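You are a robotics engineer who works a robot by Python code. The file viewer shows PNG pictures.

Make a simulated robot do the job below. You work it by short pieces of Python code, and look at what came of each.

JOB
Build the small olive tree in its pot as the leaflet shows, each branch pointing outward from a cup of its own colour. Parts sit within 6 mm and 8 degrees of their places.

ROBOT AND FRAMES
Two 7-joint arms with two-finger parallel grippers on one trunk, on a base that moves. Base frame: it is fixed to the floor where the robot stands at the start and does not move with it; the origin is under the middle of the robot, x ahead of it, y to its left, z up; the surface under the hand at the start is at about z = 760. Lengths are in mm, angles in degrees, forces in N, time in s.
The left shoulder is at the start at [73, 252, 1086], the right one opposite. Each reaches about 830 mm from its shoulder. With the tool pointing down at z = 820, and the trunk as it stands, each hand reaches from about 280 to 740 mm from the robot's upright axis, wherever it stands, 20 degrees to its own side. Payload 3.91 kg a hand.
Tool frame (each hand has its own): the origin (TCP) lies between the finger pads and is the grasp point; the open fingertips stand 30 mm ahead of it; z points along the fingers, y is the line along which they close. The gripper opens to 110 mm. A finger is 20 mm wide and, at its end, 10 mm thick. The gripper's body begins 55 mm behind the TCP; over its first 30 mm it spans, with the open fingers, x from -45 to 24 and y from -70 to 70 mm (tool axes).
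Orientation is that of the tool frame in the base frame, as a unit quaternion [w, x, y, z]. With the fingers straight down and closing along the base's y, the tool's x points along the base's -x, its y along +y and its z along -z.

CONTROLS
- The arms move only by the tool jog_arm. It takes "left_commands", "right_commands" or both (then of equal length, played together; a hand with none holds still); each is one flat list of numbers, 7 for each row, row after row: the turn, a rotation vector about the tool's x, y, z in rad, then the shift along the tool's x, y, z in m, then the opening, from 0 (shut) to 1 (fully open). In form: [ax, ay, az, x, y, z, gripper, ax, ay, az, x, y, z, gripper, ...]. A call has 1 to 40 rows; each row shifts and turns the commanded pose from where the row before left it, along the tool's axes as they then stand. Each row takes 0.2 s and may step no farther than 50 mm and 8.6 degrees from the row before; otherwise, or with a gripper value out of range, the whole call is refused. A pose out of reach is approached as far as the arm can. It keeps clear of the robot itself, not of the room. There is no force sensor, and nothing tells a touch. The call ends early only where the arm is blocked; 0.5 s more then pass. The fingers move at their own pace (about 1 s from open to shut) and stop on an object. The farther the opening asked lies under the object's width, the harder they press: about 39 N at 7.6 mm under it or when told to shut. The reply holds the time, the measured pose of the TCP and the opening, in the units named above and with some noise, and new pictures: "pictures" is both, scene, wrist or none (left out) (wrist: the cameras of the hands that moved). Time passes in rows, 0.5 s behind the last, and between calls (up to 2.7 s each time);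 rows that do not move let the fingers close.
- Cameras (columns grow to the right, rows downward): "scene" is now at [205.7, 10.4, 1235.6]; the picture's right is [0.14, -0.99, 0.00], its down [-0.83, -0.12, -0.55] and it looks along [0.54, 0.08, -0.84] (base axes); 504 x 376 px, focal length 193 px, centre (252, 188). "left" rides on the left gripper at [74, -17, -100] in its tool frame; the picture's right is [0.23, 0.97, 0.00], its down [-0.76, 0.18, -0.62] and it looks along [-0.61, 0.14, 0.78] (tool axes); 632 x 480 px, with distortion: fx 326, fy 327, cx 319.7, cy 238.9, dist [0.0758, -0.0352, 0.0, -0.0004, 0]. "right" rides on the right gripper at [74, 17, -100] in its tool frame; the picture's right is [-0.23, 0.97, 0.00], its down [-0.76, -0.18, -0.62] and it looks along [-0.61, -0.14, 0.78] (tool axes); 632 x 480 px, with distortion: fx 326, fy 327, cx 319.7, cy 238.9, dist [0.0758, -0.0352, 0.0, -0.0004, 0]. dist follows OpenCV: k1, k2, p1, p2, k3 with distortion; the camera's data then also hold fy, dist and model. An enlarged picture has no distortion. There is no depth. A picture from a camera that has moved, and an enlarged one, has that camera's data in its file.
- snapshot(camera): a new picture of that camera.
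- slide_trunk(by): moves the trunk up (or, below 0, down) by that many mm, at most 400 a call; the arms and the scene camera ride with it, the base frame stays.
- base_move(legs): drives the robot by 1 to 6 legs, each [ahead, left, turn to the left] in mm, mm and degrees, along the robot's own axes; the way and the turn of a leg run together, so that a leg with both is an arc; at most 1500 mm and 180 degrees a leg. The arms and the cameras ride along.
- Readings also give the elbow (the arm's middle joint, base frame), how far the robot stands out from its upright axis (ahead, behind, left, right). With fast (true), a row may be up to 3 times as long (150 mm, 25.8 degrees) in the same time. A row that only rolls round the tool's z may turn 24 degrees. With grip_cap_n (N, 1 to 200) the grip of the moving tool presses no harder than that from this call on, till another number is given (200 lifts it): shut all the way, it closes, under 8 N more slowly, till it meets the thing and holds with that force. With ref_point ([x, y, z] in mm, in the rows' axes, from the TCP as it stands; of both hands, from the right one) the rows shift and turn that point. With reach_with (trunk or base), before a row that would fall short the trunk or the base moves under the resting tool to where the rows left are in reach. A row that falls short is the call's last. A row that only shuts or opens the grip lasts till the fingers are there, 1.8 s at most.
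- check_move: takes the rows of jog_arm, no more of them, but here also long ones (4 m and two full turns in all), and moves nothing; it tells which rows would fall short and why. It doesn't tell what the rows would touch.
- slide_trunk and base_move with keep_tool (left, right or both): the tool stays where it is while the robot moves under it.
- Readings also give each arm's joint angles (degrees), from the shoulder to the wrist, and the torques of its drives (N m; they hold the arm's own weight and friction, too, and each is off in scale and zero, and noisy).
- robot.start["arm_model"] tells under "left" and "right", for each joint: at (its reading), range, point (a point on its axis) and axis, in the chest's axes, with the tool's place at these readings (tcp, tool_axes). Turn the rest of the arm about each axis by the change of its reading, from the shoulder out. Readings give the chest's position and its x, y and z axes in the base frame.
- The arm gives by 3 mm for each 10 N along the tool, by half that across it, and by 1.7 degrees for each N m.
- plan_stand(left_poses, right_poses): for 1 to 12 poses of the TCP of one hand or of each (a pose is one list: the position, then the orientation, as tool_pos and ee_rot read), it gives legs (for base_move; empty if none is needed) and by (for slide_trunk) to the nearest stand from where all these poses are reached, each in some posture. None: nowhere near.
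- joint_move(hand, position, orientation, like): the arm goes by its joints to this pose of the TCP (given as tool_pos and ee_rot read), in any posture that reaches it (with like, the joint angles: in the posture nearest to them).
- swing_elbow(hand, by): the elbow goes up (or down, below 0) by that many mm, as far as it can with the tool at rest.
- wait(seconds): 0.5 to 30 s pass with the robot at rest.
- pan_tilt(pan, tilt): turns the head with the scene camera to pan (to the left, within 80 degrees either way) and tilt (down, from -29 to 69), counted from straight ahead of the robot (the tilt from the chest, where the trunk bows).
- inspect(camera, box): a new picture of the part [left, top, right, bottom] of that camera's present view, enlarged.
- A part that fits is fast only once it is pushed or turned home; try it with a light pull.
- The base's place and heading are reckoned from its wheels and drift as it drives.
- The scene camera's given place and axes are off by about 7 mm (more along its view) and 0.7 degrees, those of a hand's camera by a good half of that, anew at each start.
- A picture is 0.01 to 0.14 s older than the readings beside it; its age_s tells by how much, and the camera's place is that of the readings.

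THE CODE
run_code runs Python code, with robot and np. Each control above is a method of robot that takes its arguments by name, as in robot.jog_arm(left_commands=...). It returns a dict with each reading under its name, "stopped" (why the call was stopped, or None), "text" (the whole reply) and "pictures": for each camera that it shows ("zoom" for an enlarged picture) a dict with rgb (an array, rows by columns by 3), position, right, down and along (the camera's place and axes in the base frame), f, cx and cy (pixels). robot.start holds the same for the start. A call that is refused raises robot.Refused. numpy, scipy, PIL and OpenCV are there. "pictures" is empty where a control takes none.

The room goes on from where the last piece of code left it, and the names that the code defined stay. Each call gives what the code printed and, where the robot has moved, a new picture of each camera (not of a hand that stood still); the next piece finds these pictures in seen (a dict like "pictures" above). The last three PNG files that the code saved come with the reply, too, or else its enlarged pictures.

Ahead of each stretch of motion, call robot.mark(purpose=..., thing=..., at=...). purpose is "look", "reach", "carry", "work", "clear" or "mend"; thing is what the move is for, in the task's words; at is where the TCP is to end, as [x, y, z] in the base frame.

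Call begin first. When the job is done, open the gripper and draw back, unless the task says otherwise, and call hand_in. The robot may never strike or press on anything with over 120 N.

Request:
begin()

```text
The code runs in /workdir/runs/start0.
t: 0.0
left_tool_pos: [397.5, 359.8, 1102.6]
left_ee_rot: [0.001, 0.0, 1.0, 0.0]
left_grip_width: 110.1
left_joint angles: [19.2, 123.0, 31.0, 113.9, 126.1, -90.8, 36.7]
left_joint torques: [8.69, 9.06, 5.1, -4.22, 0.04, 0.01, -0.06]
left_elbow: [137.5, 524.7, 1270.4]
right_tool_pos: [358.0, -69.7, 1097.3]
right_ee_rot: [0.0, 0.0, 1.0, 0.0]
right_grip_width: 110.2
right_joint angles: [128.9, 20.3, -60.4, 115.3, -67.5, 115.2, -77.8]
right_joint torques: [15.32, 0.61, 6.84, -3.2, 0.0, 0.05, 0.21]
right_elbow: [390.3, -342.8, 1149.7]
trunk travel left (down, up): [-350.0, 164.0]
robot x, y, heading: [1.5, -0.3, -0.2]
stands out: [456.0, 306.0, 604.0, 413.0]
chest position: [56.5, 1.4, 1094.8]
chest axes: [[0.8595, 0.0, -0.5112], [0.0, 1.0, 0.0], [0.5112, 0.0, 0.8595]]
head pan, tilt: [8.0, 56.9]
at 0 s; pictures: scene, right, left
```

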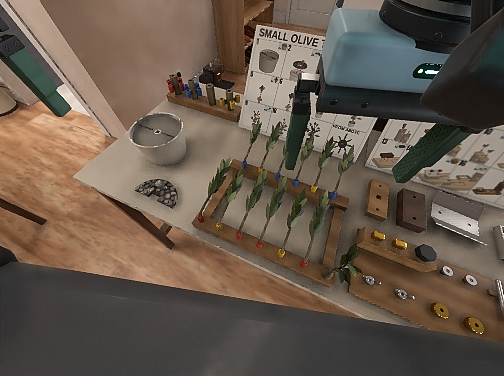

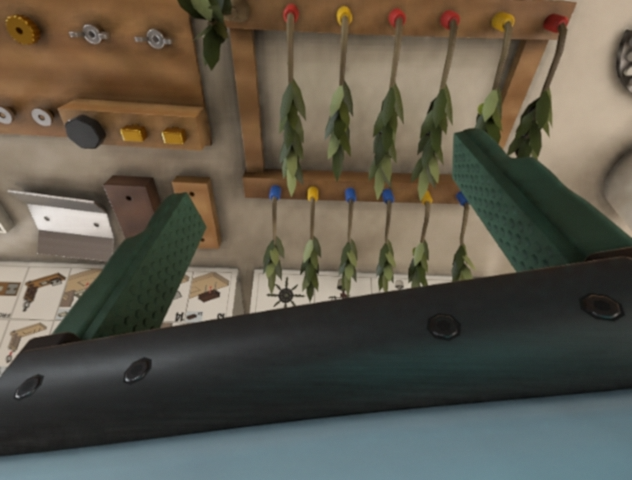

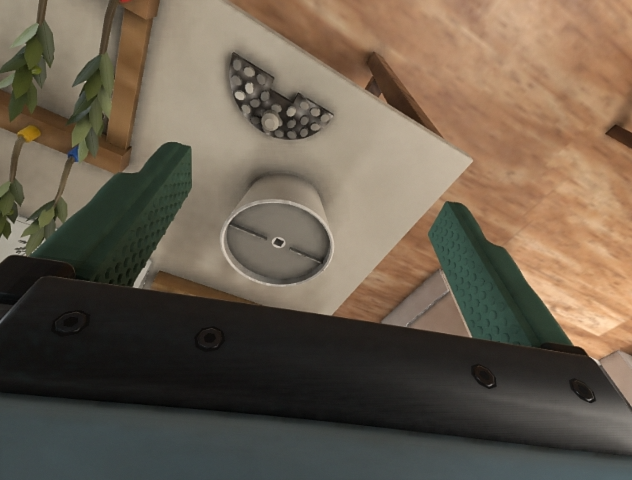

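```python
from PIL import Image
import cv2, json
print(robot.start.keys())
print({k:(v if k!='rgb' else v.shape) for k,v in robot.start['pictures']['scene'].items()})
print(robot.start['arm_model'])
def save(p,name):
    Image.fromarray(np.asarray(p['rgb']).astype(np.uint8)).save(name)
r=robot.inspect(camera='scene',box=[235,20,385,170]); save(r['pictures']['zoom'],'a.png'); print(r['text'])
r=robot.inspect(camera='scene',box=[180,110,380,300]); save(r['pictures']['zoom'],'b.png')
r=robot.inspect(camera='scene',box=[100,60,250,220]); save(r['pictures']['zoom'],'c.png')
```

```text
dict_keys(['stopped', 'text', 't', 'left_tool_pos', 'left_ee_rot', 'left_grip_width', 'left_joint angles', 'left_joint torques', 'left_elbow', 'right_tool_pos', 'right_ee_rot', 'right_grip_width', 'right_joint angles', 'right_joint torques', 'right_elbow', 'trunk travel left (down, up)', 'robot x, y, heading', 'stands out', 'chest position', 'chest axes', 'head pan, tilt', 'pictures', 'arm_model'])
{'position': array([ 205.7,   10.4, 1235.6]), 'right': array([ 0.1399, -0.9902,  0.    ]), 'down': array([-0.8294, -0.1172, -0.5462]), 'along': array([ 0.5409,  0.0764, -0.8376]), 'f': 193.3, 'cx': 252.0, 'cy': 188.0, 'age_s': 0.027, 'rgb': (376, 504, 3)}
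{'left': {'at': [19.2, 123.0, 31.02, 113.93, 126.14, -90.78, 36.66], 'range': [[-66.0, 170.0], [-23.0, 147.0], [-147.0, 147.0], [2.0, 144.0], [-164.0, 164.0], [-115.0, 115.0], [-172.0, 172.0]], 'point': [[20.0, 182.0, 0.0], [20.0, 252.0, 0.0], [2.1, 335.7, 51.4], [-19.6, 522.7, 191.9], [50.7, 483.6, 255.8], [193.3, 359.0, 344.0], [221.4, 359.0, 296.7]], 'axis': [[0.0, -1.0, 0.0], [0.9444, 0.0, 0.3288], [0.1791, -0.8387, -0.5143], [0.723, 0.4667, -0.5094], [-0.6825, 0.5967, -0.4219], [-0.5128, -0.8024, -0.3053], [-0.5114, -0.0001, 0.8593]], 'slides': [False, False, False, False, False, False, False], 'tcp': [290.5, 359.0, 180.7], 'tool_axes': [[-0.8593, -0.0003, -0.5114], [-0.0003, 1.0, -0.0001], [0.5114, 0.0001, -0.8593]]}, 'right': {'at': [128.86, 20.25, -60.35, 115.3, -67.46, 115.16, -77.82], 'range': [[-66.0, 170.0], [-23.0, 147.0], [-147.0, 147.0], [2.0, 144.0], [-164.0, 164.0], [-115.0, 115.0], [-172.0, 172.0]], 'point': [[20.0, -182.0, 0.0], [20.0, -252.0, 0.0], [92.9, -286.6, 58.8], [260.8, -342.7, 213.1], [242.2, -254.7, 262.7], [162.6, -69.8, 318.6], [190.8, -69.8, 271.3]], 'axis': [[0.0, -1.0, 0.0], [0.6274, 0.0, -0.7787], [0.7305, -0.3462, 0.5886], [-0.6786, -0.4641, 0.5693], [-0.381, 0.8851, 0.2673], [-0.8401, -0.2106, -0.4999], [0.5115, -0.0006, -0.8593]], 'slides': [False, False, False, False, False, False, False], 'tcp': [259.8, -69.9, 155.3], 'tool_axes': [[-0.8593, 0.0003, -0.5115], [0.0006, 1.0, -0.0004], [0.5115, -0.0006, -0.8593]]}}
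2.51 times; it has an f, cx and cy of its own
at 0 s; pictures: a.png, b.png, c.png
```

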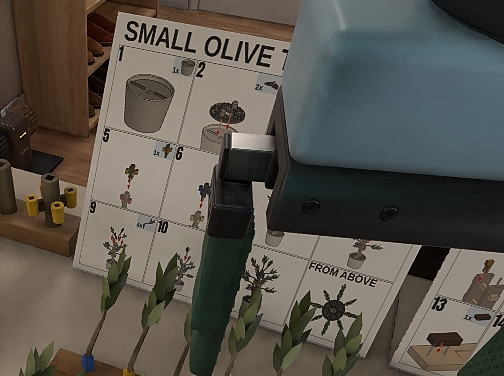

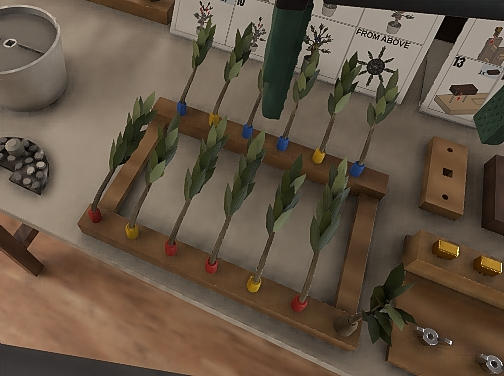

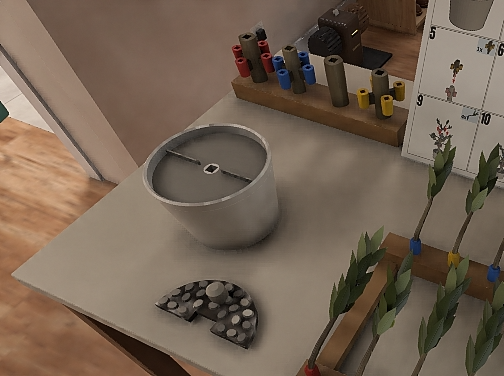

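```python
from scipy.spatial.transform import Rotation as Rot
def ray(p,u,v):
    if 'dist' in p and p.get('dist') is not None:
        K=np.array([[p['f'],0,p['cx']],[0,p.get('fy',p['f']),p['cy']],[0,0,1]],float)
        x,y=cv2.undistortPoints(np.array([[[u,v]]],float),K,np.array(p['dist'],float))[0,0]
    else:
        x=(u-p['cx'])/p['f']; y=(v-p['cy'])/p.get('fy',p['f'])
    d=np.array(p['along'])+x*np.array(p['right'])+y*np.array(p['down'])
    return np.array(p['position'],float), d/np.linalg.norm(d)
def onz(p,u,v,z):
    o,d=ray(p,u,v); return o+d*(z-o[2])/d[2]
def proj(p,X):
    X=np.atleast_2d(np.array(X,float))-p['position']
    c=np.stack([X@p['right'],X@p['down'],X@p['along']],1)
    K=np.array([[p['f'],0,p['cx']],[0,p.get('fy',p['f']),p['cy']],[0,0,1]],float)
    dist=np.array(p['dist'],float) if p.get('dist') is not None else np.zeros(5)
    return cv2.projectPoints(c,np.zeros(3),np.zeros(3),K,dist)[0][:,0]
def tri(obs):
    A=np.zeros((3,3));b=np.zeros(3);R=[]
    for p,u,v in obs:
        o,d=ray(p,u,v);M=np.eye(3)-np.outer(d,d);A+=M;b+=M@o;R.append((o,M))
    X=np.linalg.solve(A,b)
    return X,[round(float(np.linalg.norm(M@(X-o))),1) for o,M in R]
np.set_printoptions(precision=2,suppress=True,linewidth=160)
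S0=robot.start['pictures']
print({k:(v if k!='rgb' else v.shape) for k,v in S0['left'].items()})
for n,uv in dict(corner=(74,176),edge2=(360,318),edge3=(165,100),peb=(156,191),potbase=(160,160)).items():
    print(n,onz(S0['scene'],*uv,760))
def zoom(cam,box,name):
    r=robot.inspect(camera=cam,box=[int(b) for b in box]); p=r['pictures']['zoom']; save(p,name); return p
z1=zoom('scene',[160,55,244,118],'a.png')
z2=zoom('scene',[248,30,332,93],'b.png')
z3=zoom('left',[200,30,360,300],'c.png')
```

```text
{'position': array([ 325.7,  340.7, 1204.3]), 'right': array([-0.23,  0.97,  0.  ]), 'down': array([0.76, 0.18, 0.62]), 'along': array([ 0.61,  0.14, -0.78]), 'f': 326.0, 'cx': 319.7, 'cy': 238.9, 'fy': 327.0, 'dist': array([ 0.08, -0.04,  0.  , -0.  ,  0.  ]), 'model': 'radial', 'age_s': 0.041, 'rgb': (480, 632, 3)}
corner [480.02 599.51 760.  ]
edge2 [ 229.88 -208.93  760.  ]
edge3 [896.57 475.08 760.  ]
peb [463.46 328.76 760.  ]
potbase [578.45 364.46 760.  ]
at 0 s; pictures: a.png, b.png, c.png
```

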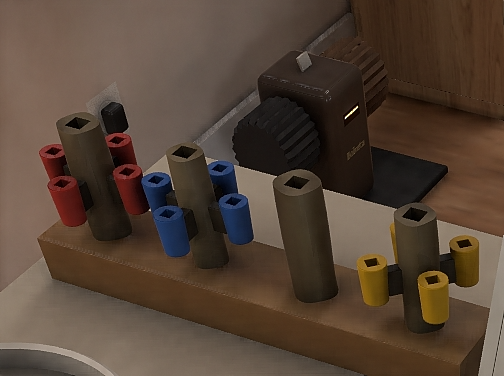

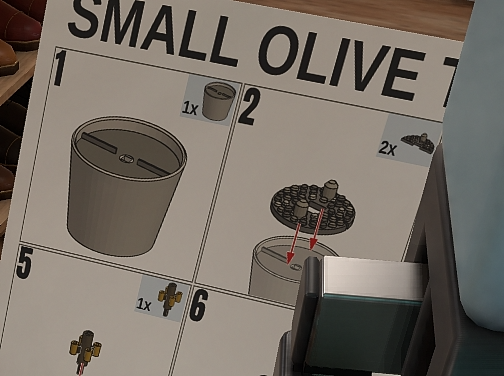

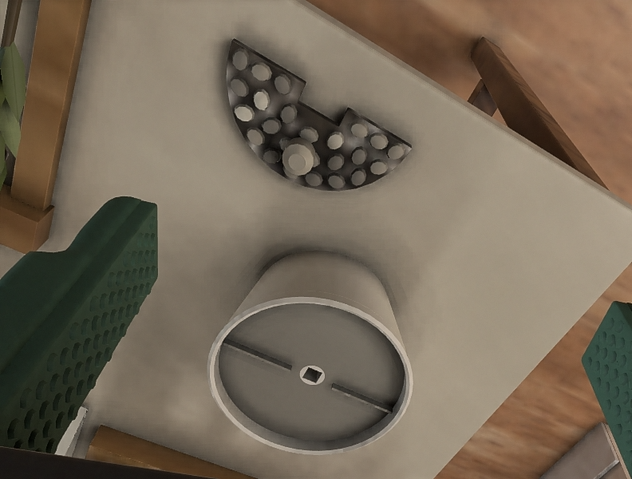

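```python
z1=zoom('scene',[330,150,504,345],'a.png')
z2=zoom('right',[170,0,380,160],'b.png')
z3=zoom('right',[220,170,500,330],'c.png')
```

```text
at 0 s; pictures: a.png, b.png, c.png
```

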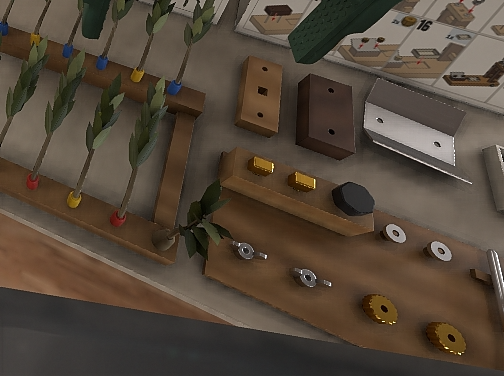

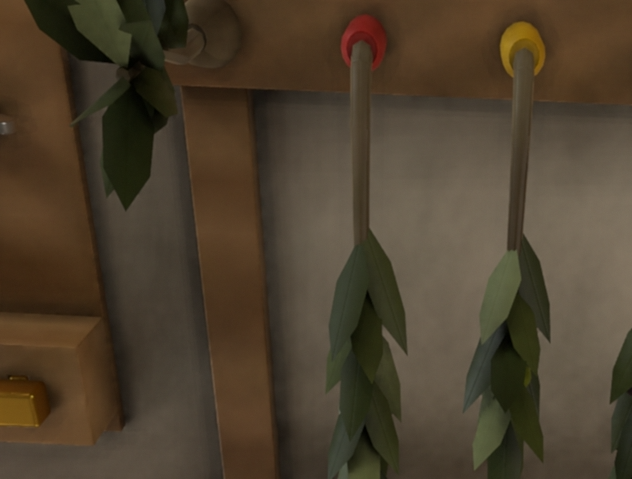

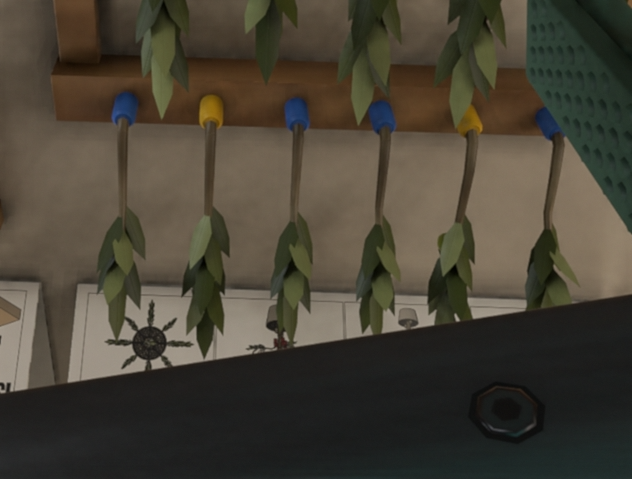

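```python
def Rq(q): return Rot.from_quat([q[1],q[2],q[3],q[0]])
def qR(R):
    q=R.as_quat(); return [float(q[3]),float(q[0]),float(q[1]),float(q[2])]
ST={}
def upd(r):
    for k,v in r.items():
        if k not in('pictures','text'): ST[k]=v
    return r
upd(robot.start)
CMD={h:dict(p=np.array(ST[h+'_tool_pos'],float),R=Rq(ST[h+'_ee_rot']),g=1.0) for h in('left','right')}
def pose(h): return np.array(ST[h+'_tool_pos'],float),Rq(ST[h+'_ee_rot'])
def down(yaw):
    # fingers straight down; yaw 0 = closing along base y, camera on the robot's side
    return Rot.from_euler('z',yaw,degrees=True)*Rot.from_quat([0,1,0,0])
def rows_to(p0,R0,g0,wps,step=40,astep=8):
    rows=[];p=p0.copy();R=R0;g=g0
    for w in wps:
        p1=np.array(w.get('p',p),float);R1=w.get('R',R);g1=w.get('g',g)
        rv=(R.inv()*R1).as_rotvec()
        n=max(w.get('n',1),int(np.ceil(np.linalg.norm(p1-p)/w.get('step',step))),int(np.ceil(np.degrees(np.linalg.norm(rv))/w.get('astep',astep))))
        pa,Ra,ga=p.copy(),R,g
        for i in range(1,n+1):
            pi=pa+(p1-pa)*i/n;Ri=Ra*Rot.from_rotvec(rv*i/n)
            gi=g1 if w.get('gnow') else ga+(g1-ga)*i/n
            rows.append(list((R.inv()*Ri).as_rotvec())+list(R.inv().apply(pi-p)/1000)+[float(np.clip(gi,0,1))])
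            p,R,g=pi,Ri,gi
    return rows,p,R,g
def flat(rows): return [float(x) for r in rows for x in r]
def show(h):
    p,R=pose(h);c=CMD[h]
    print(h,'pos',p,'err',p-c['p'],'rot err',np.degrees((R*c['R'].inv()).as_rotvec()),'grip',ST[h+'_grip_width'],'J',ST[h+'_joint angles'])
rows,p,R,g=rows_to(CMD['right']['p'],CMD['right']['R'],1,[dict(p=[330,-300,1080])])
print(robot.check_move(right_commands=flat(rows))['text'])
robot.mark(purpose='look',thing='leaflet',at=[330,-300,1080])
r=upd(robot.jog_arm(right_commands=flat(rows)));CMD['right'].update(p=p,R=R,g=g);print(r['text']);show('right')
z1=zoom('scene',[235,15,395,175],'a.png')
```

```text
every row is in reach
t: 1.7
left_tool_pos: [397.5, 359.8, 1102.3]
left_ee_rot: [0.001, 0.0, 1.0, 0.0]
left_grip_width: 110.1
left_joint angles: [18.6, 122.8, 30.7, 114.4, 125.7, -90.2, 36.8]
left_joint torques: [8.94, 9.81, 5.37, -4.46, 0.07, -0.05, -0.07]
left_elbow: [135.5, 521.4, 1275.5]
right_tool_pos: [331.3, -299.0, 1079.7]
right_ee_rot: [0.0, 0.0, 1.0, 0.001]
right_grip_width: 110.2
right_joint angles: [139.6, 69.2, -72.5, 131.5, -59.8, 110.7, -111.0]
right_joint torques: [10.33, -2.76, 5.77, -3.8, -0.01, 0.15, 0.24]
right_elbow: [205.3, -552.3, 1146.3]
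right joints allow a turn about the tool's z of: [280.0, -60.0]
trunk travel left (down, up): [-350.0, 164.0]
robot x, y, heading: [1.5, -0.3, -0.2]
stands out: [450.0, 305.0, 604.0, 622.0]
chest position: [55.7, -0.7, 1101.8]
chest axes: [[0.8623, 0.0, -0.5064], [-0.0001, 1.0, -0.0001], [0.5064, 0.0001, 0.8623]]
head pan, tilt: [8.0, 56.9]
right pos [ 331.3 -299.  1079.7] err [ 1.3  1.  -0.3] rot err [0.11 0.   0.  ] grip 110.2 J [139.6, 69.2, -72.5, 131.5, -59.8, 110.7, -111.0]
at 2 s; pictures: scene, right, a.png
```

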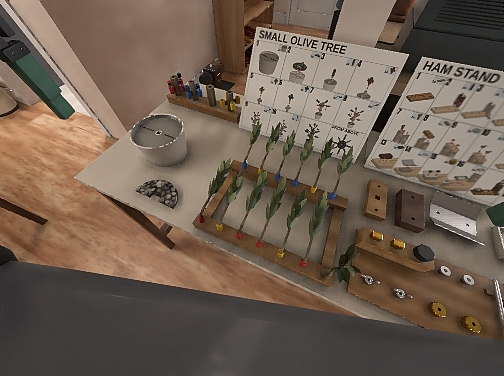

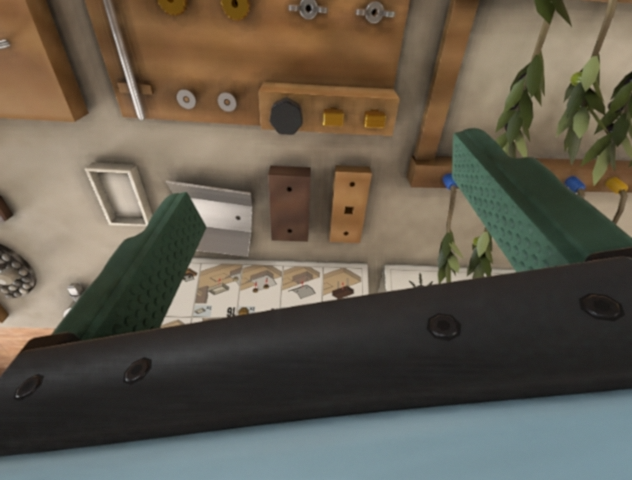

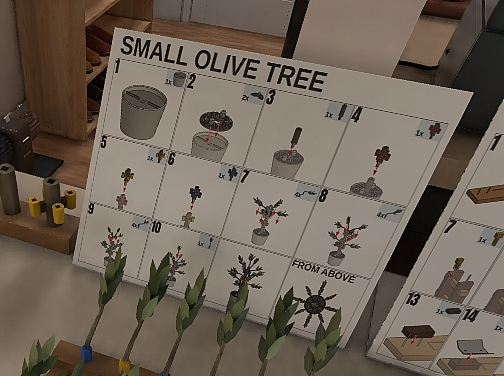

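```python
def zoomup(cam,box,name,k=2):
    p=zoom(cam,box,name)
    im=Image.open(name); im.resize((im.width*k,im.height*k),Image.LANCZOS).save(name); return p
z1=zoomup('scene',[250,40,320,92],'a.png')
z2=zoomup('scene',[315,48,390,104],'b.png')
z3=zoomup('scene',[243,78,313,130],'c.png')
```

```text
at 2 s; pictures: a.png, b.png, c.png
```

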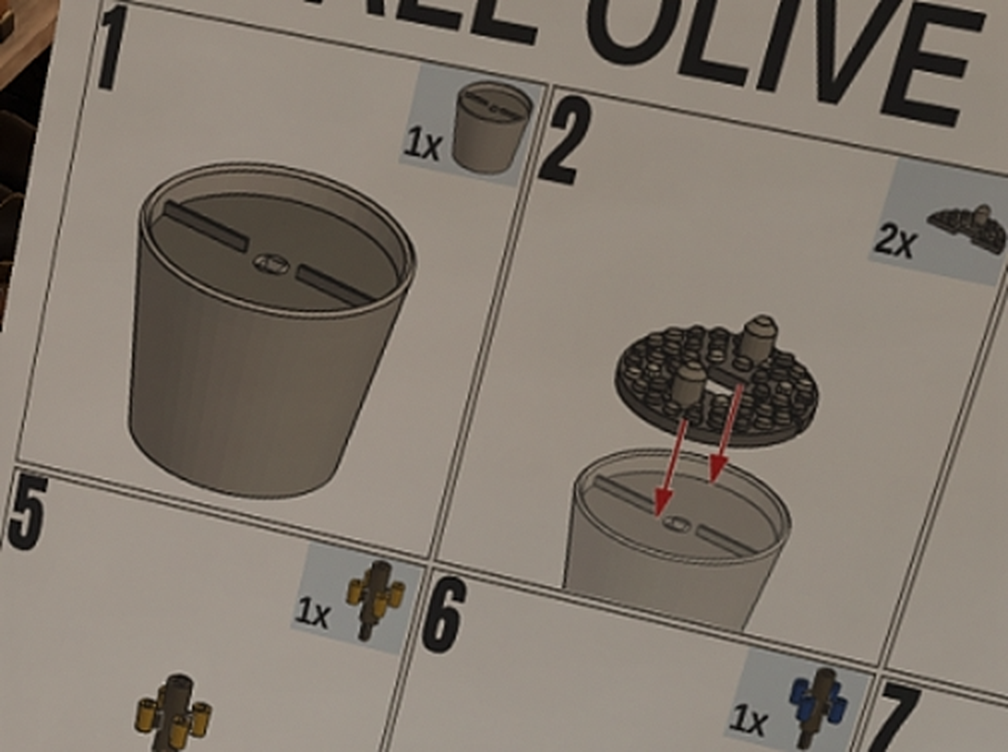

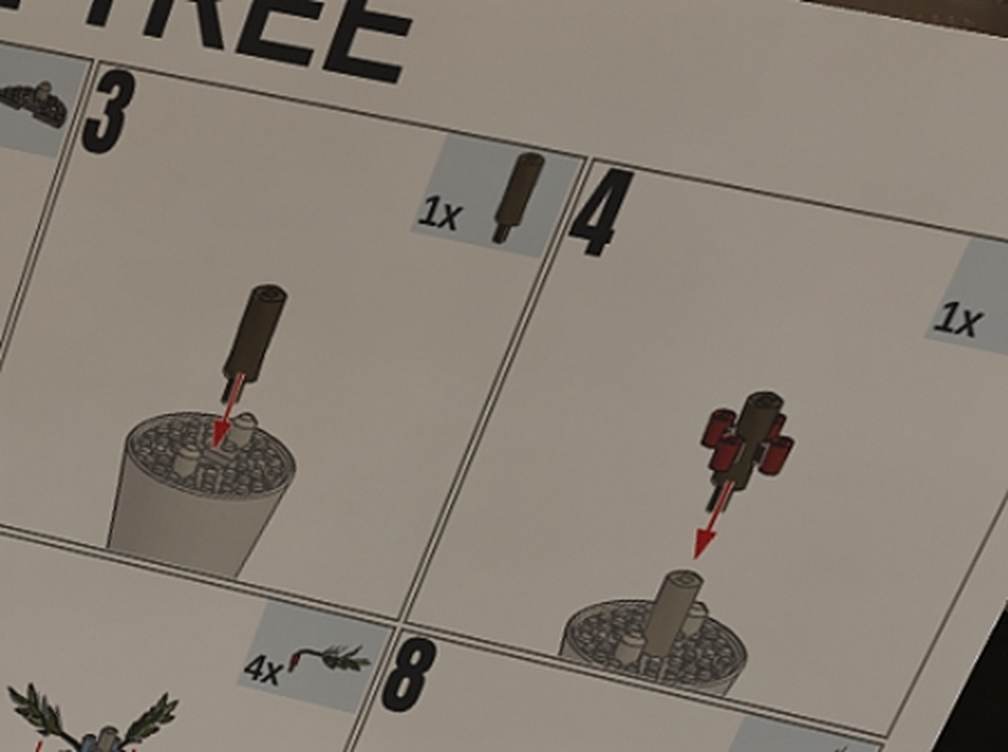

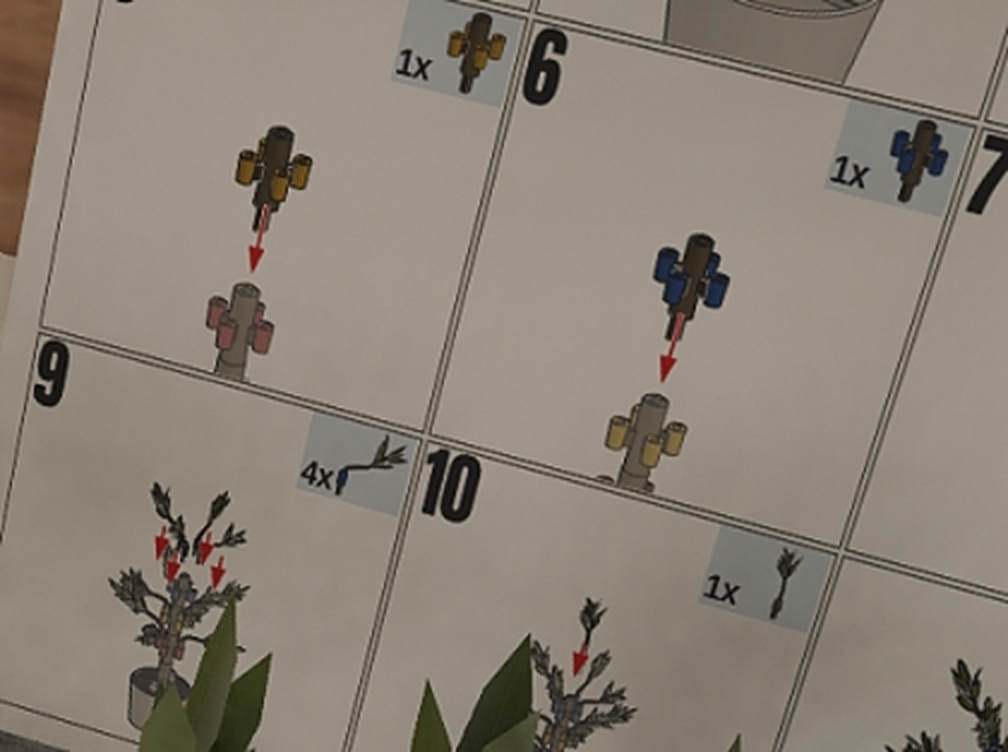

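```python
z1=zoomup('scene',[303,88,378,144],'a.png')
z2=zoomup('scene',[238,105,308,157],'b.png')
z3=zoomup('scene',[295,115,365,168],'c.png')
```

```text
at 2 s; pictures: a.png, b.png, c.png
```

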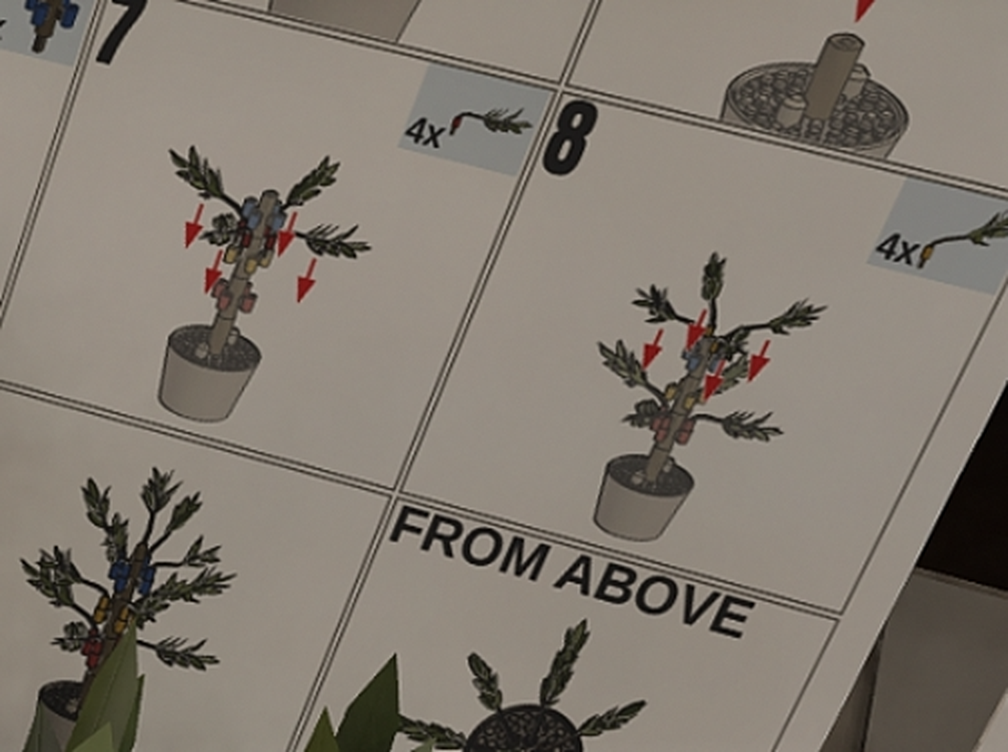

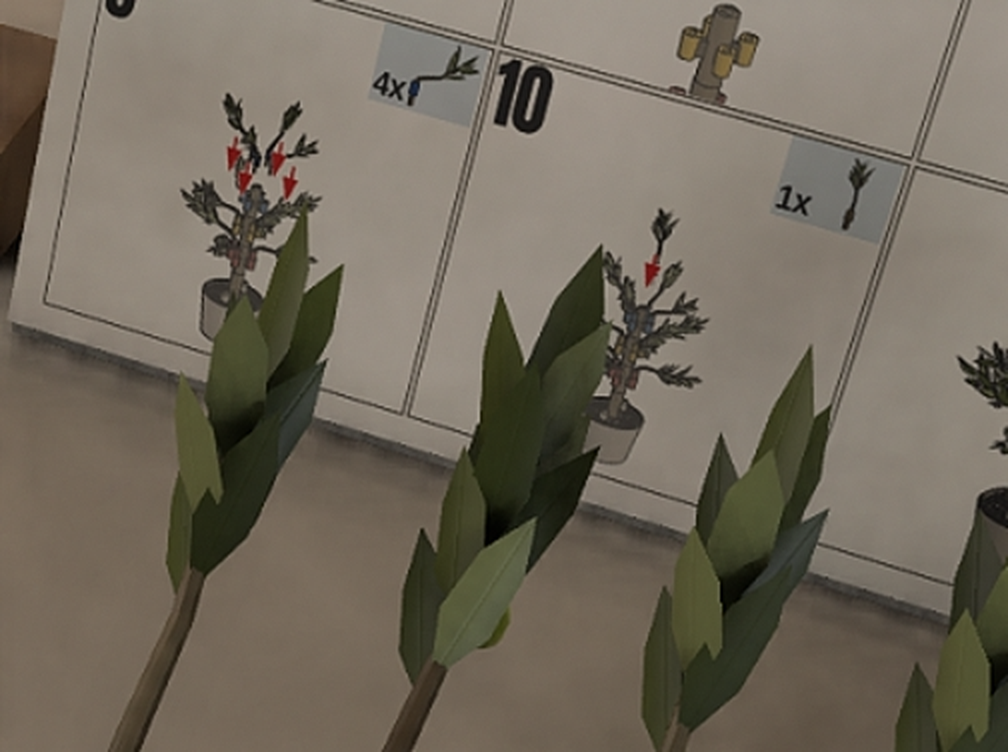

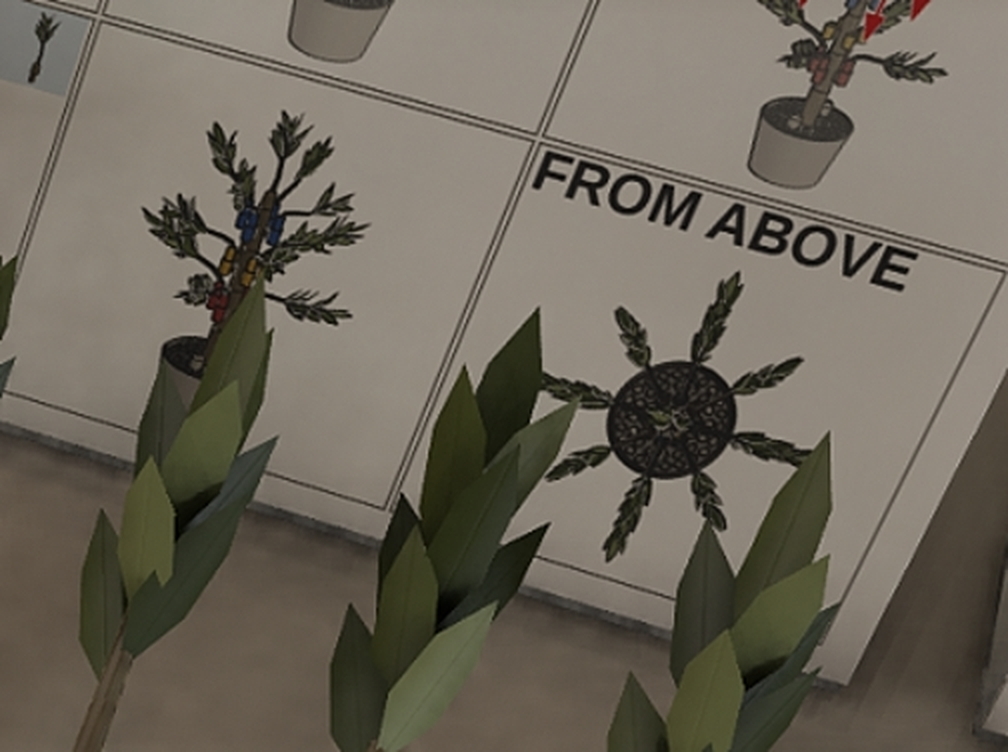

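```python
S1=dict(seen)
z1=zoom('right',[0,190,160,340],'a.png')
print(onz(seen['right'],12,272,765), onz(seen['right'],15,335,760))
z2=zoomup('scene',[165,65,245,125],'b.png')
z3=zoomup('scene',[115,100,199,170],'c.png')
for n,uv in dict(red=(179,96),blue=(196,100),plain=(212,104),yel=(230,109)).items(): print(n,onz(seen['scene'],*uv,785))
```

```text
[ 532.43 -880.47  765.  ] [  687.72 -1019.37   760.  ]
red [900.4  409.49 785.  ]
blue [883.3  332.62 785.  ]
plain [866.29 262.53 785.  ]
yel [844.84 186.13 785.  ]
at 2 s; pictures: a.png, b.png, c.png
```

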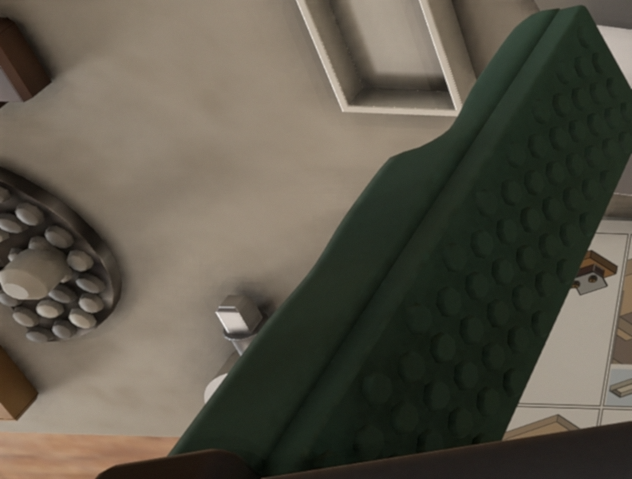

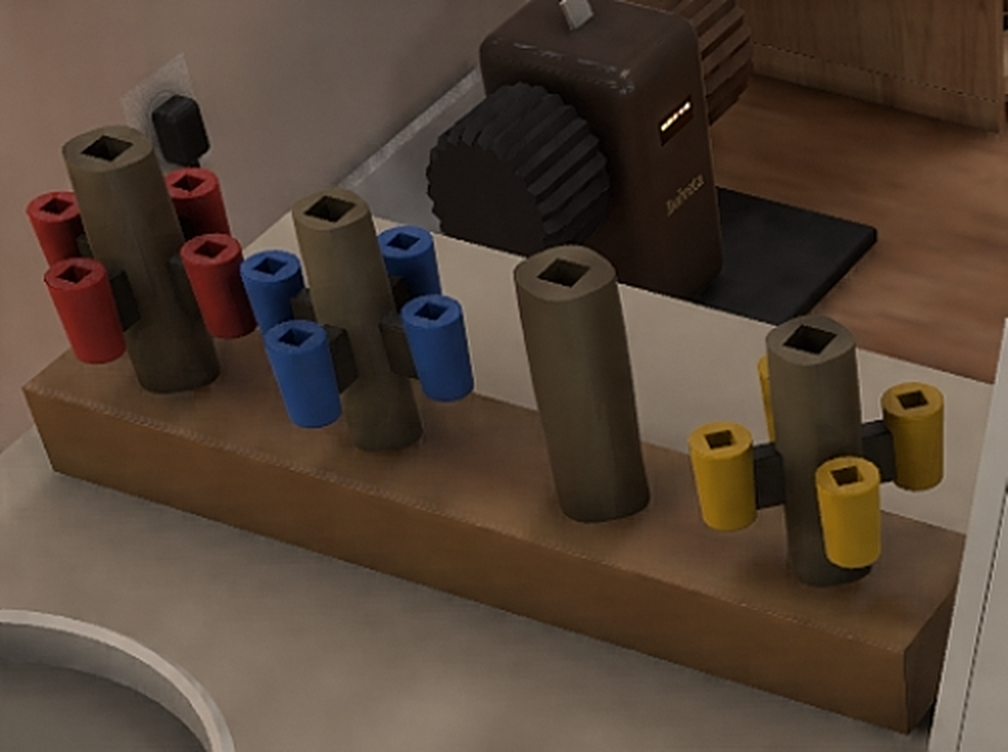

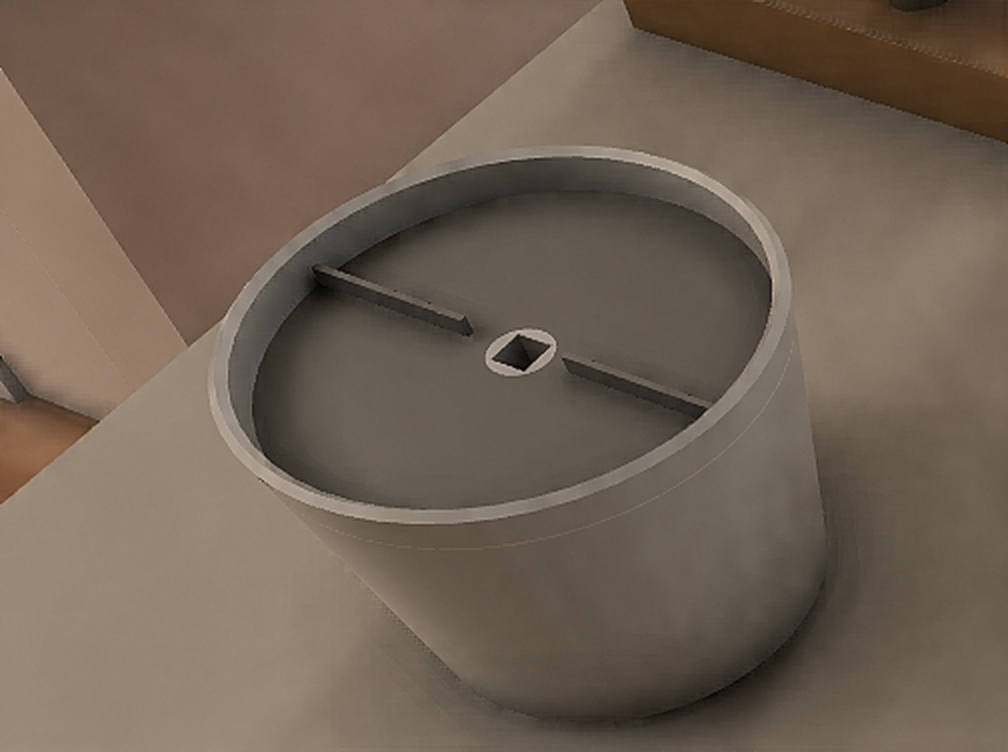

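```python
zs=zoomup('scene',[185,150,269,240],'a.png')
zl=zoomup('left',[0,0,170,270],'b.png')
zr=zoomup('right',[400,0,632,290],'c.png')
for z in (zs,zl,zr): print(z['rgb'].shape,z['f'],z['cx'],z['cy'],z['position'],z['along'])
```

```text
(376, 504, 3) 807.4 356.4 158.8 [ 204.4   10.5 1240.6] [ 0.54  0.08 -0.84]
(479, 632, 3) 599.4 570.3 422.5 [ 325.7  340.8 1204.1] [ 0.61  0.14 -0.78]
(479, 632, 3) 554.4 104.4 392.7 [ 258.1 -281.4 1180.7] [ 0.61 -0.14 -0.78]
at 2 s; pictures: a.png, b.png, c.png
```

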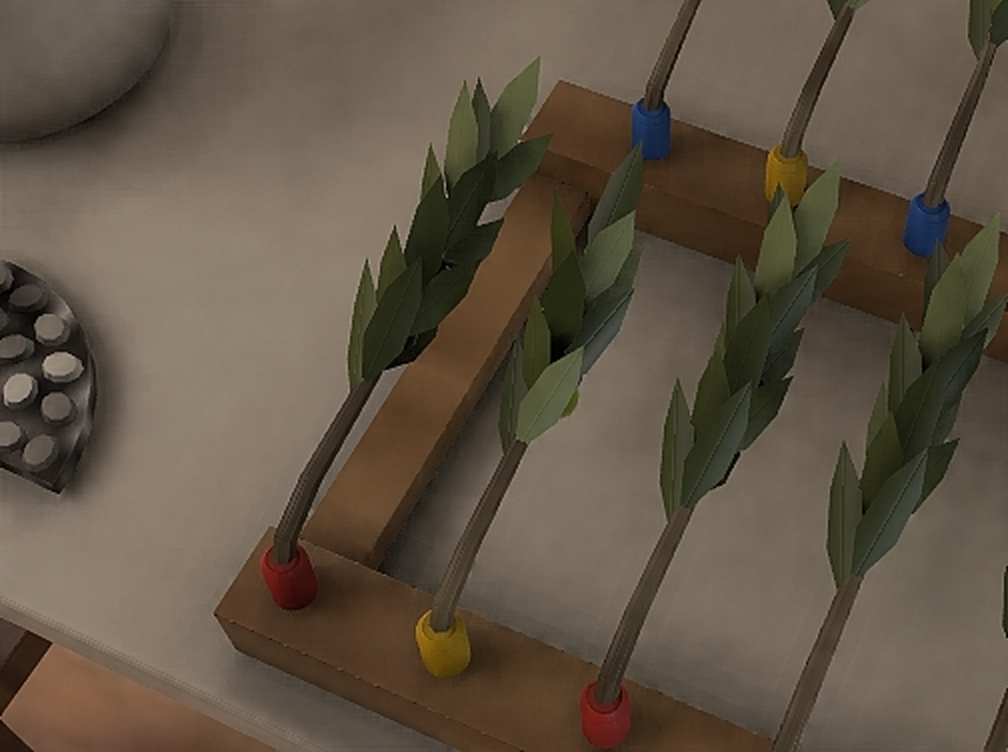

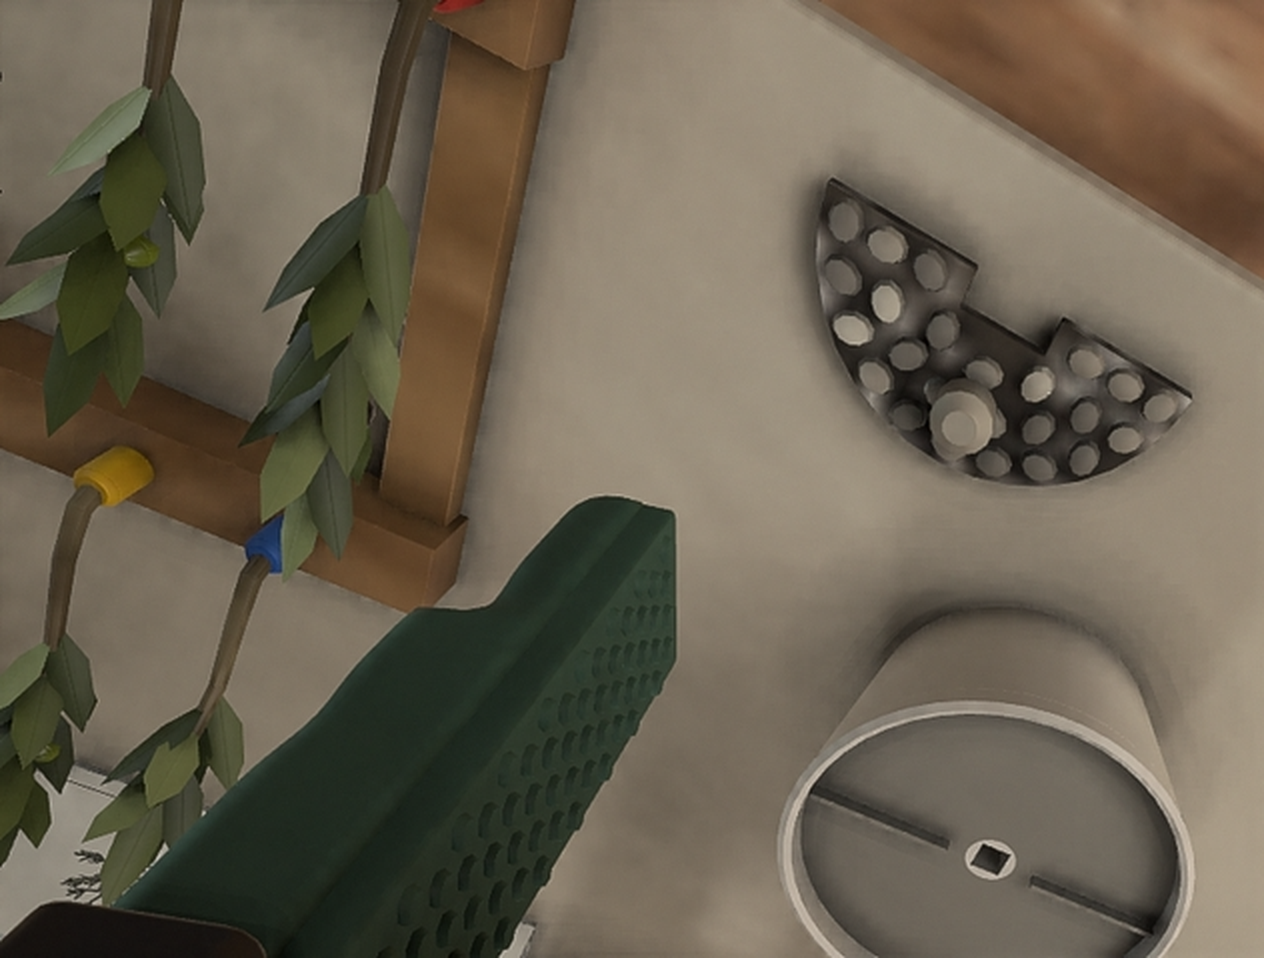

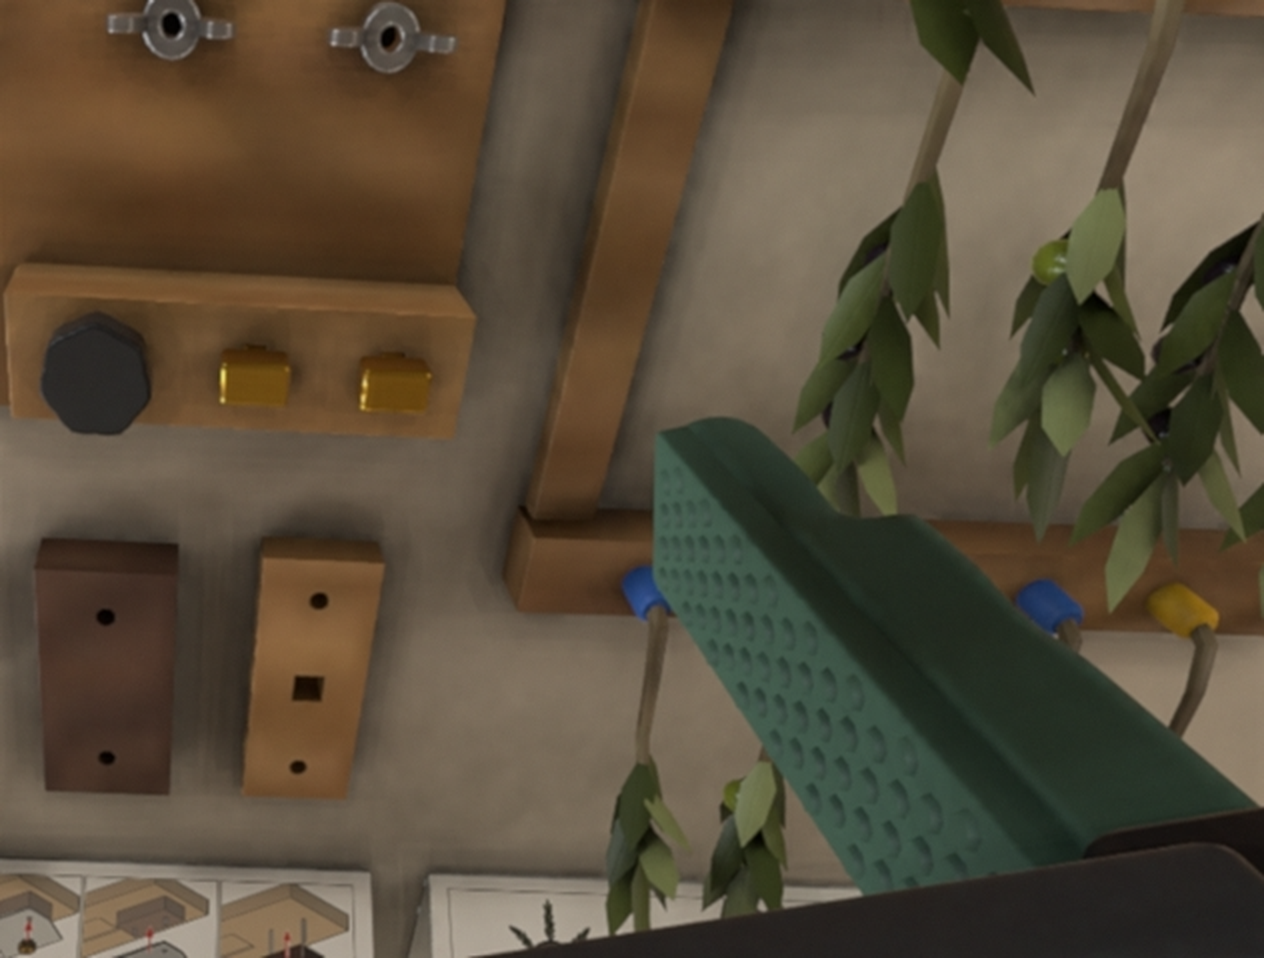

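```python
def T2(*obs): return tri([(p,u/2,v/2) for p,u,v in obs])
TH=np.radians(-17);U=np.array([np.cos(TH),np.sin(TH),0]);V=np.array([-np.sin(TH),np.cos(TH),0])
def uv(X): return np.array([X@U,X@V,X[2]])
for n,o in dict(redleaf=((zs,366,385),(zl,372,192)),redtip=((zs,540,58),(zl,283,580)),redbend=((zs,302,497),(zl,402,50)),yleaf=((zs,518,443),(zl,154,90)),ytip=((zs,641,146),(zl,50,434)),
  bsl=((zs,652,107),(zl,262,558)),ysl=((zs,790,155),(zl,90,490)),hole=((z3,521,352),(zl,990,859)),ribL=((z3,466,318),(zl,1032,881)),ribR=((z3,566,360),(zl,948,843)),
  railcorner=((zs,560,81),(zl,410,611)),railc2=((zs,272,527),(zl,525,68)),pebc=((zs,60,492),(zl,832,179))).items():
    X,e=T2(*o);print(n,X,uv(X),e)
for n,(u,v) in dict(redbot=(292,592),yelbot=(444,661),red2=(605,735)).items(): print(n,uv(onz(zs,u/2,v/2,783)))
print(robot.plan_stand(right_poses=[[532,-880,790]+qR(down(-17))]))
print(robot.plan_stand(left_poses=[[900,409,860]+qR(down(-17))]))
```

```text
redleaf [436.63 146.95 826.21] [374.59 268.19 826.21] [2.7, 2.7]
redtip [551.96 114.96 850.76] [494.23 271.31 850.76] [3.8, 3.8]
redbend [400.39 157.34 820.71] [336.89 267.53 820.71] [2.8, 2.8]
yleaf [422.32  96.98 830.11] [375.51 216.22 830.11] [3.3, 3.3]
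ytip [506.37  73.31 869.38] [462.81 218.15 869.38] [4.4, 4.4]
bsl [571.65  82.7  809.16] [522.49 246.22 809.16] [3.8, 3.8]
ysl [557.22  32.25 809.83] [523.44 193.75 809.83] [4.4, 4.4]
hole [618.6  351.28 847.01] [488.87 516.79 847.01] [2.9, 2.9]
ribL [624.05 368.36 850.89] [489.09 534.72 850.89] [1.8, 1.8]
ribR [612.72 334.55 850.33] [488.13 499.07 850.33] [2.2, 2.2]
railcorner [593.21 121.13 792.14] [531.87 289.27 792.14] [3.6, 3.6]
railc2 [404.02 175.43 787.24] [335.07 285.89 787.24] [2.4, 2.4]
pebc [418.98 259.62 758.37] [324.77 370.77 758.37] [2.3, 2.3]
redbot [318.09 269.92 783.  ]
yelbot [318.58 216.84 783.  ]
red2 [318.83 163.26 783.  ]
{'stopped': None, 'text': 'legs: [[150.0, -225.0, 0.0]]\nby: 0.0', 'legs': [[150.0, -225.0, 0.0]], 'by': 0.0, 'pictures': {}}
{'stopped': None, 'text': 'legs: [[300.0, 75.0, 0.0], [0.0, 0.0, -15.0]]\nby: 0.0', 'legs': [[300.0, 75.0, 0.0], [0.0, 0.0, -15.0]], 'by': 0.0, 'pictures': {}}
at 2 s; pictures: scene
```

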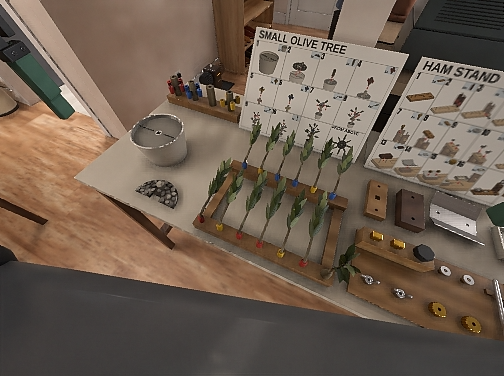

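```python
def onplane(p,u,v,P0,n):
    o,d=ray(p,u,v); return o+d*((np.array(P0)-o)@n)/(d@n)
zt=z2
a=onz(zt,907/2,728/2,760);b=onz(zt,55/2,470/2,760);print('rail bottom',uv(a),uv(b))
t=onplane(zt,905/2,648/2,a,U);print('rail top',uv(t))
for n,(bo,to,cups) in dict(red=((172,372),(107,147),[(55,207),(77,273),(212,247),(187,182)]),blue=((385,432),(331,210),[(271,266),(296,337),(433,310),(405,241)]),plain=((602,498),(564,272),[]),yel=((832,562),(810,338),[(720,439),(848,474),(912,399)])).items():
    B=onz(zt,bo[0]/2,bo[1]/2,t[2]);T=onplane(zt,to[0]/2,to[1]/2,B,U);print(n,uv(B),uv(T))
    for dz in (20,25,30):
        if cups: print('   ',dz,[list(np.round(uv(onz(zt,c[0]/2,c[1]/2,T[2]-dz)-T)[:2],1)) for c in cups])
sc=seen['scene']
print('leaflet base',uv(onz(sc,239,127,760)),uv(onz(sc,351,163,760)))
AM=robot.start['arm_model']
def fk_all(h,q,C=None):
    m=AM[h];R=np.eye(3);t=np.zeros(3);pts=[];axs=[]
    for i in range(7):
        a=R@np.array(m['axis'][i]);a/=np.linalg.norm(a);p=R@np.array(m['point'][i])+t
        pts.append(p);axs.append(a)
        Ri=Rot.from_rotvec(a*np.radians(q[i]-m['at'][i])).as_matrix()
        R=Ri@R;t=Ri@(t-p)+p
    tcp=R@np.array(m['tcp'])+t;Rt=R@np.array(m['tool_axes']).T
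    pts=np.array(pts);axs=np.array(axs)
    if C is None: C=(np.array(ST['chest position']),np.array(ST['chest axes']).T)
    return C[1]@tcp+C[0],C[1]@Rt,pts@C[1].T+C[0],axs@C[1].T
for h in('left','right'):
    p,R,pts,ax=fk_all(h,ST[h+'_joint angles']);print(p,ST[h+'_tool_pos']);print(R);print(pts)
```

```text
rail bottom [719.24 378.11 760.  ] [715.75 695.51 760.  ]
rail top [719.24 376.69 788.81]
red [743.56 657.49 788.81] [743.56 653.28 860.8 ]
    20 [[np.float64(-6.4), np.float64(23.2)], [np.float64(-33.2), np.float64(-6.1)], [np.float64(-4.4), np.float64(-34.1)], [np.float64(22.7), np.float64(-4.8)]]
    25 [[np.float64(0.5), np.float64(30.8)], [np.float64(-26.8), np.float64(1.1)], [np.float64(2.4), np.float64(-27.2)], [np.float64(29.9), np.float64(2.5)]]
    30 [[np.float64(7.3), np.float64(38.4)], [np.float64(-20.3), np.float64(8.3)], [np.float64(9.2), np.float64(-20.4)], [np.float64(37.0), np.float64(9.7)]]
blue [745.05 575.96 788.81] [745.05 574.29 859.19]
    20 [[np.float64(-4.8), np.float64(24.7)], [np.float64(-33.0), np.float64(-4.3)], [np.float64(-4.1), np.float64(-32.7)], [np.float64(23.9), np.float64(-4.1)]]
    25 [[np.float64(2.0), np.float64(31.3)], [np.float64(-26.5), np.float64(1.9)], [np.float64(2.7), np.float64(-26.9)], [np.float64(31.1), np.float64(2.1)]]
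    30 [[np.float64(8.8), np.float64(37.8)], [np.float64(-20.0), np.float64(8.2)], [np.float64(9.6), np.float64(-21.0)], [np.float64(38.3), np.float64(8.4)]]
plain [744.34 495.36 788.81] [744.34 493.86 860.18]
yel [746.19 415.55 788.81] [746.19 415.28 859.25]
    20 [[np.float64(-25.8), np.float64(16.9)], [np.float64(-25.1), np.float64(-23.5)], [np.float64(14.3), np.float64(-23.1)]]
    25 [[np.float64(-19.2), np.float64(21.4)], [np.float64(-18.5), np.float64(-19.5)], [np.float64(21.4), np.float64(-19.1)]]
    30 [[np.float64(-12.6), np.float64(26.0)], [np.float64(-11.9), np.float64(-15.5)], [np.float64(28.5), np.float64(-15.0)]]
leaflet base [702.26 361.54 760.  ] [699.81 -47.43 760.  ]
[ 398.19  358.34 1103.77] [397.5, 359.8, 1102.3]
[[-1.  0. -0.]
 [ 0.  1.  0.]
 [ 0.  0. -1.]]
[[  72.93  181.3  1091.65]
 [  72.92  251.3  1091.65]
 [  84.    335.19 1144.63]
 [ 137.73  522.77 1275.42]
 [ 230.95  483.4  1293.15]
 [ 398.26  358.31 1293.81]
 [ 398.19  358.32 1238.79]]
[ 331.92 -299.44 1080.89] [331.3, -299.0, 1079.7]
[[-1. -0. -0.]
 [-0.  1.  0.]
 [ 0.  0. -1.]]
[[  72.96 -182.7  1091.69]
 [  72.97 -252.7  1091.7 ]
 [ 106.41 -346.05 1103.39]
 [ 206.91 -553.59 1147.85]
 [ 262.07 -482.1  1196.79]
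 [ 331.95 -299.7  1270.93]
 [ 331.99 -299.62 1215.86]]
at 2 s; pictures: none, as the robot has not moved
```

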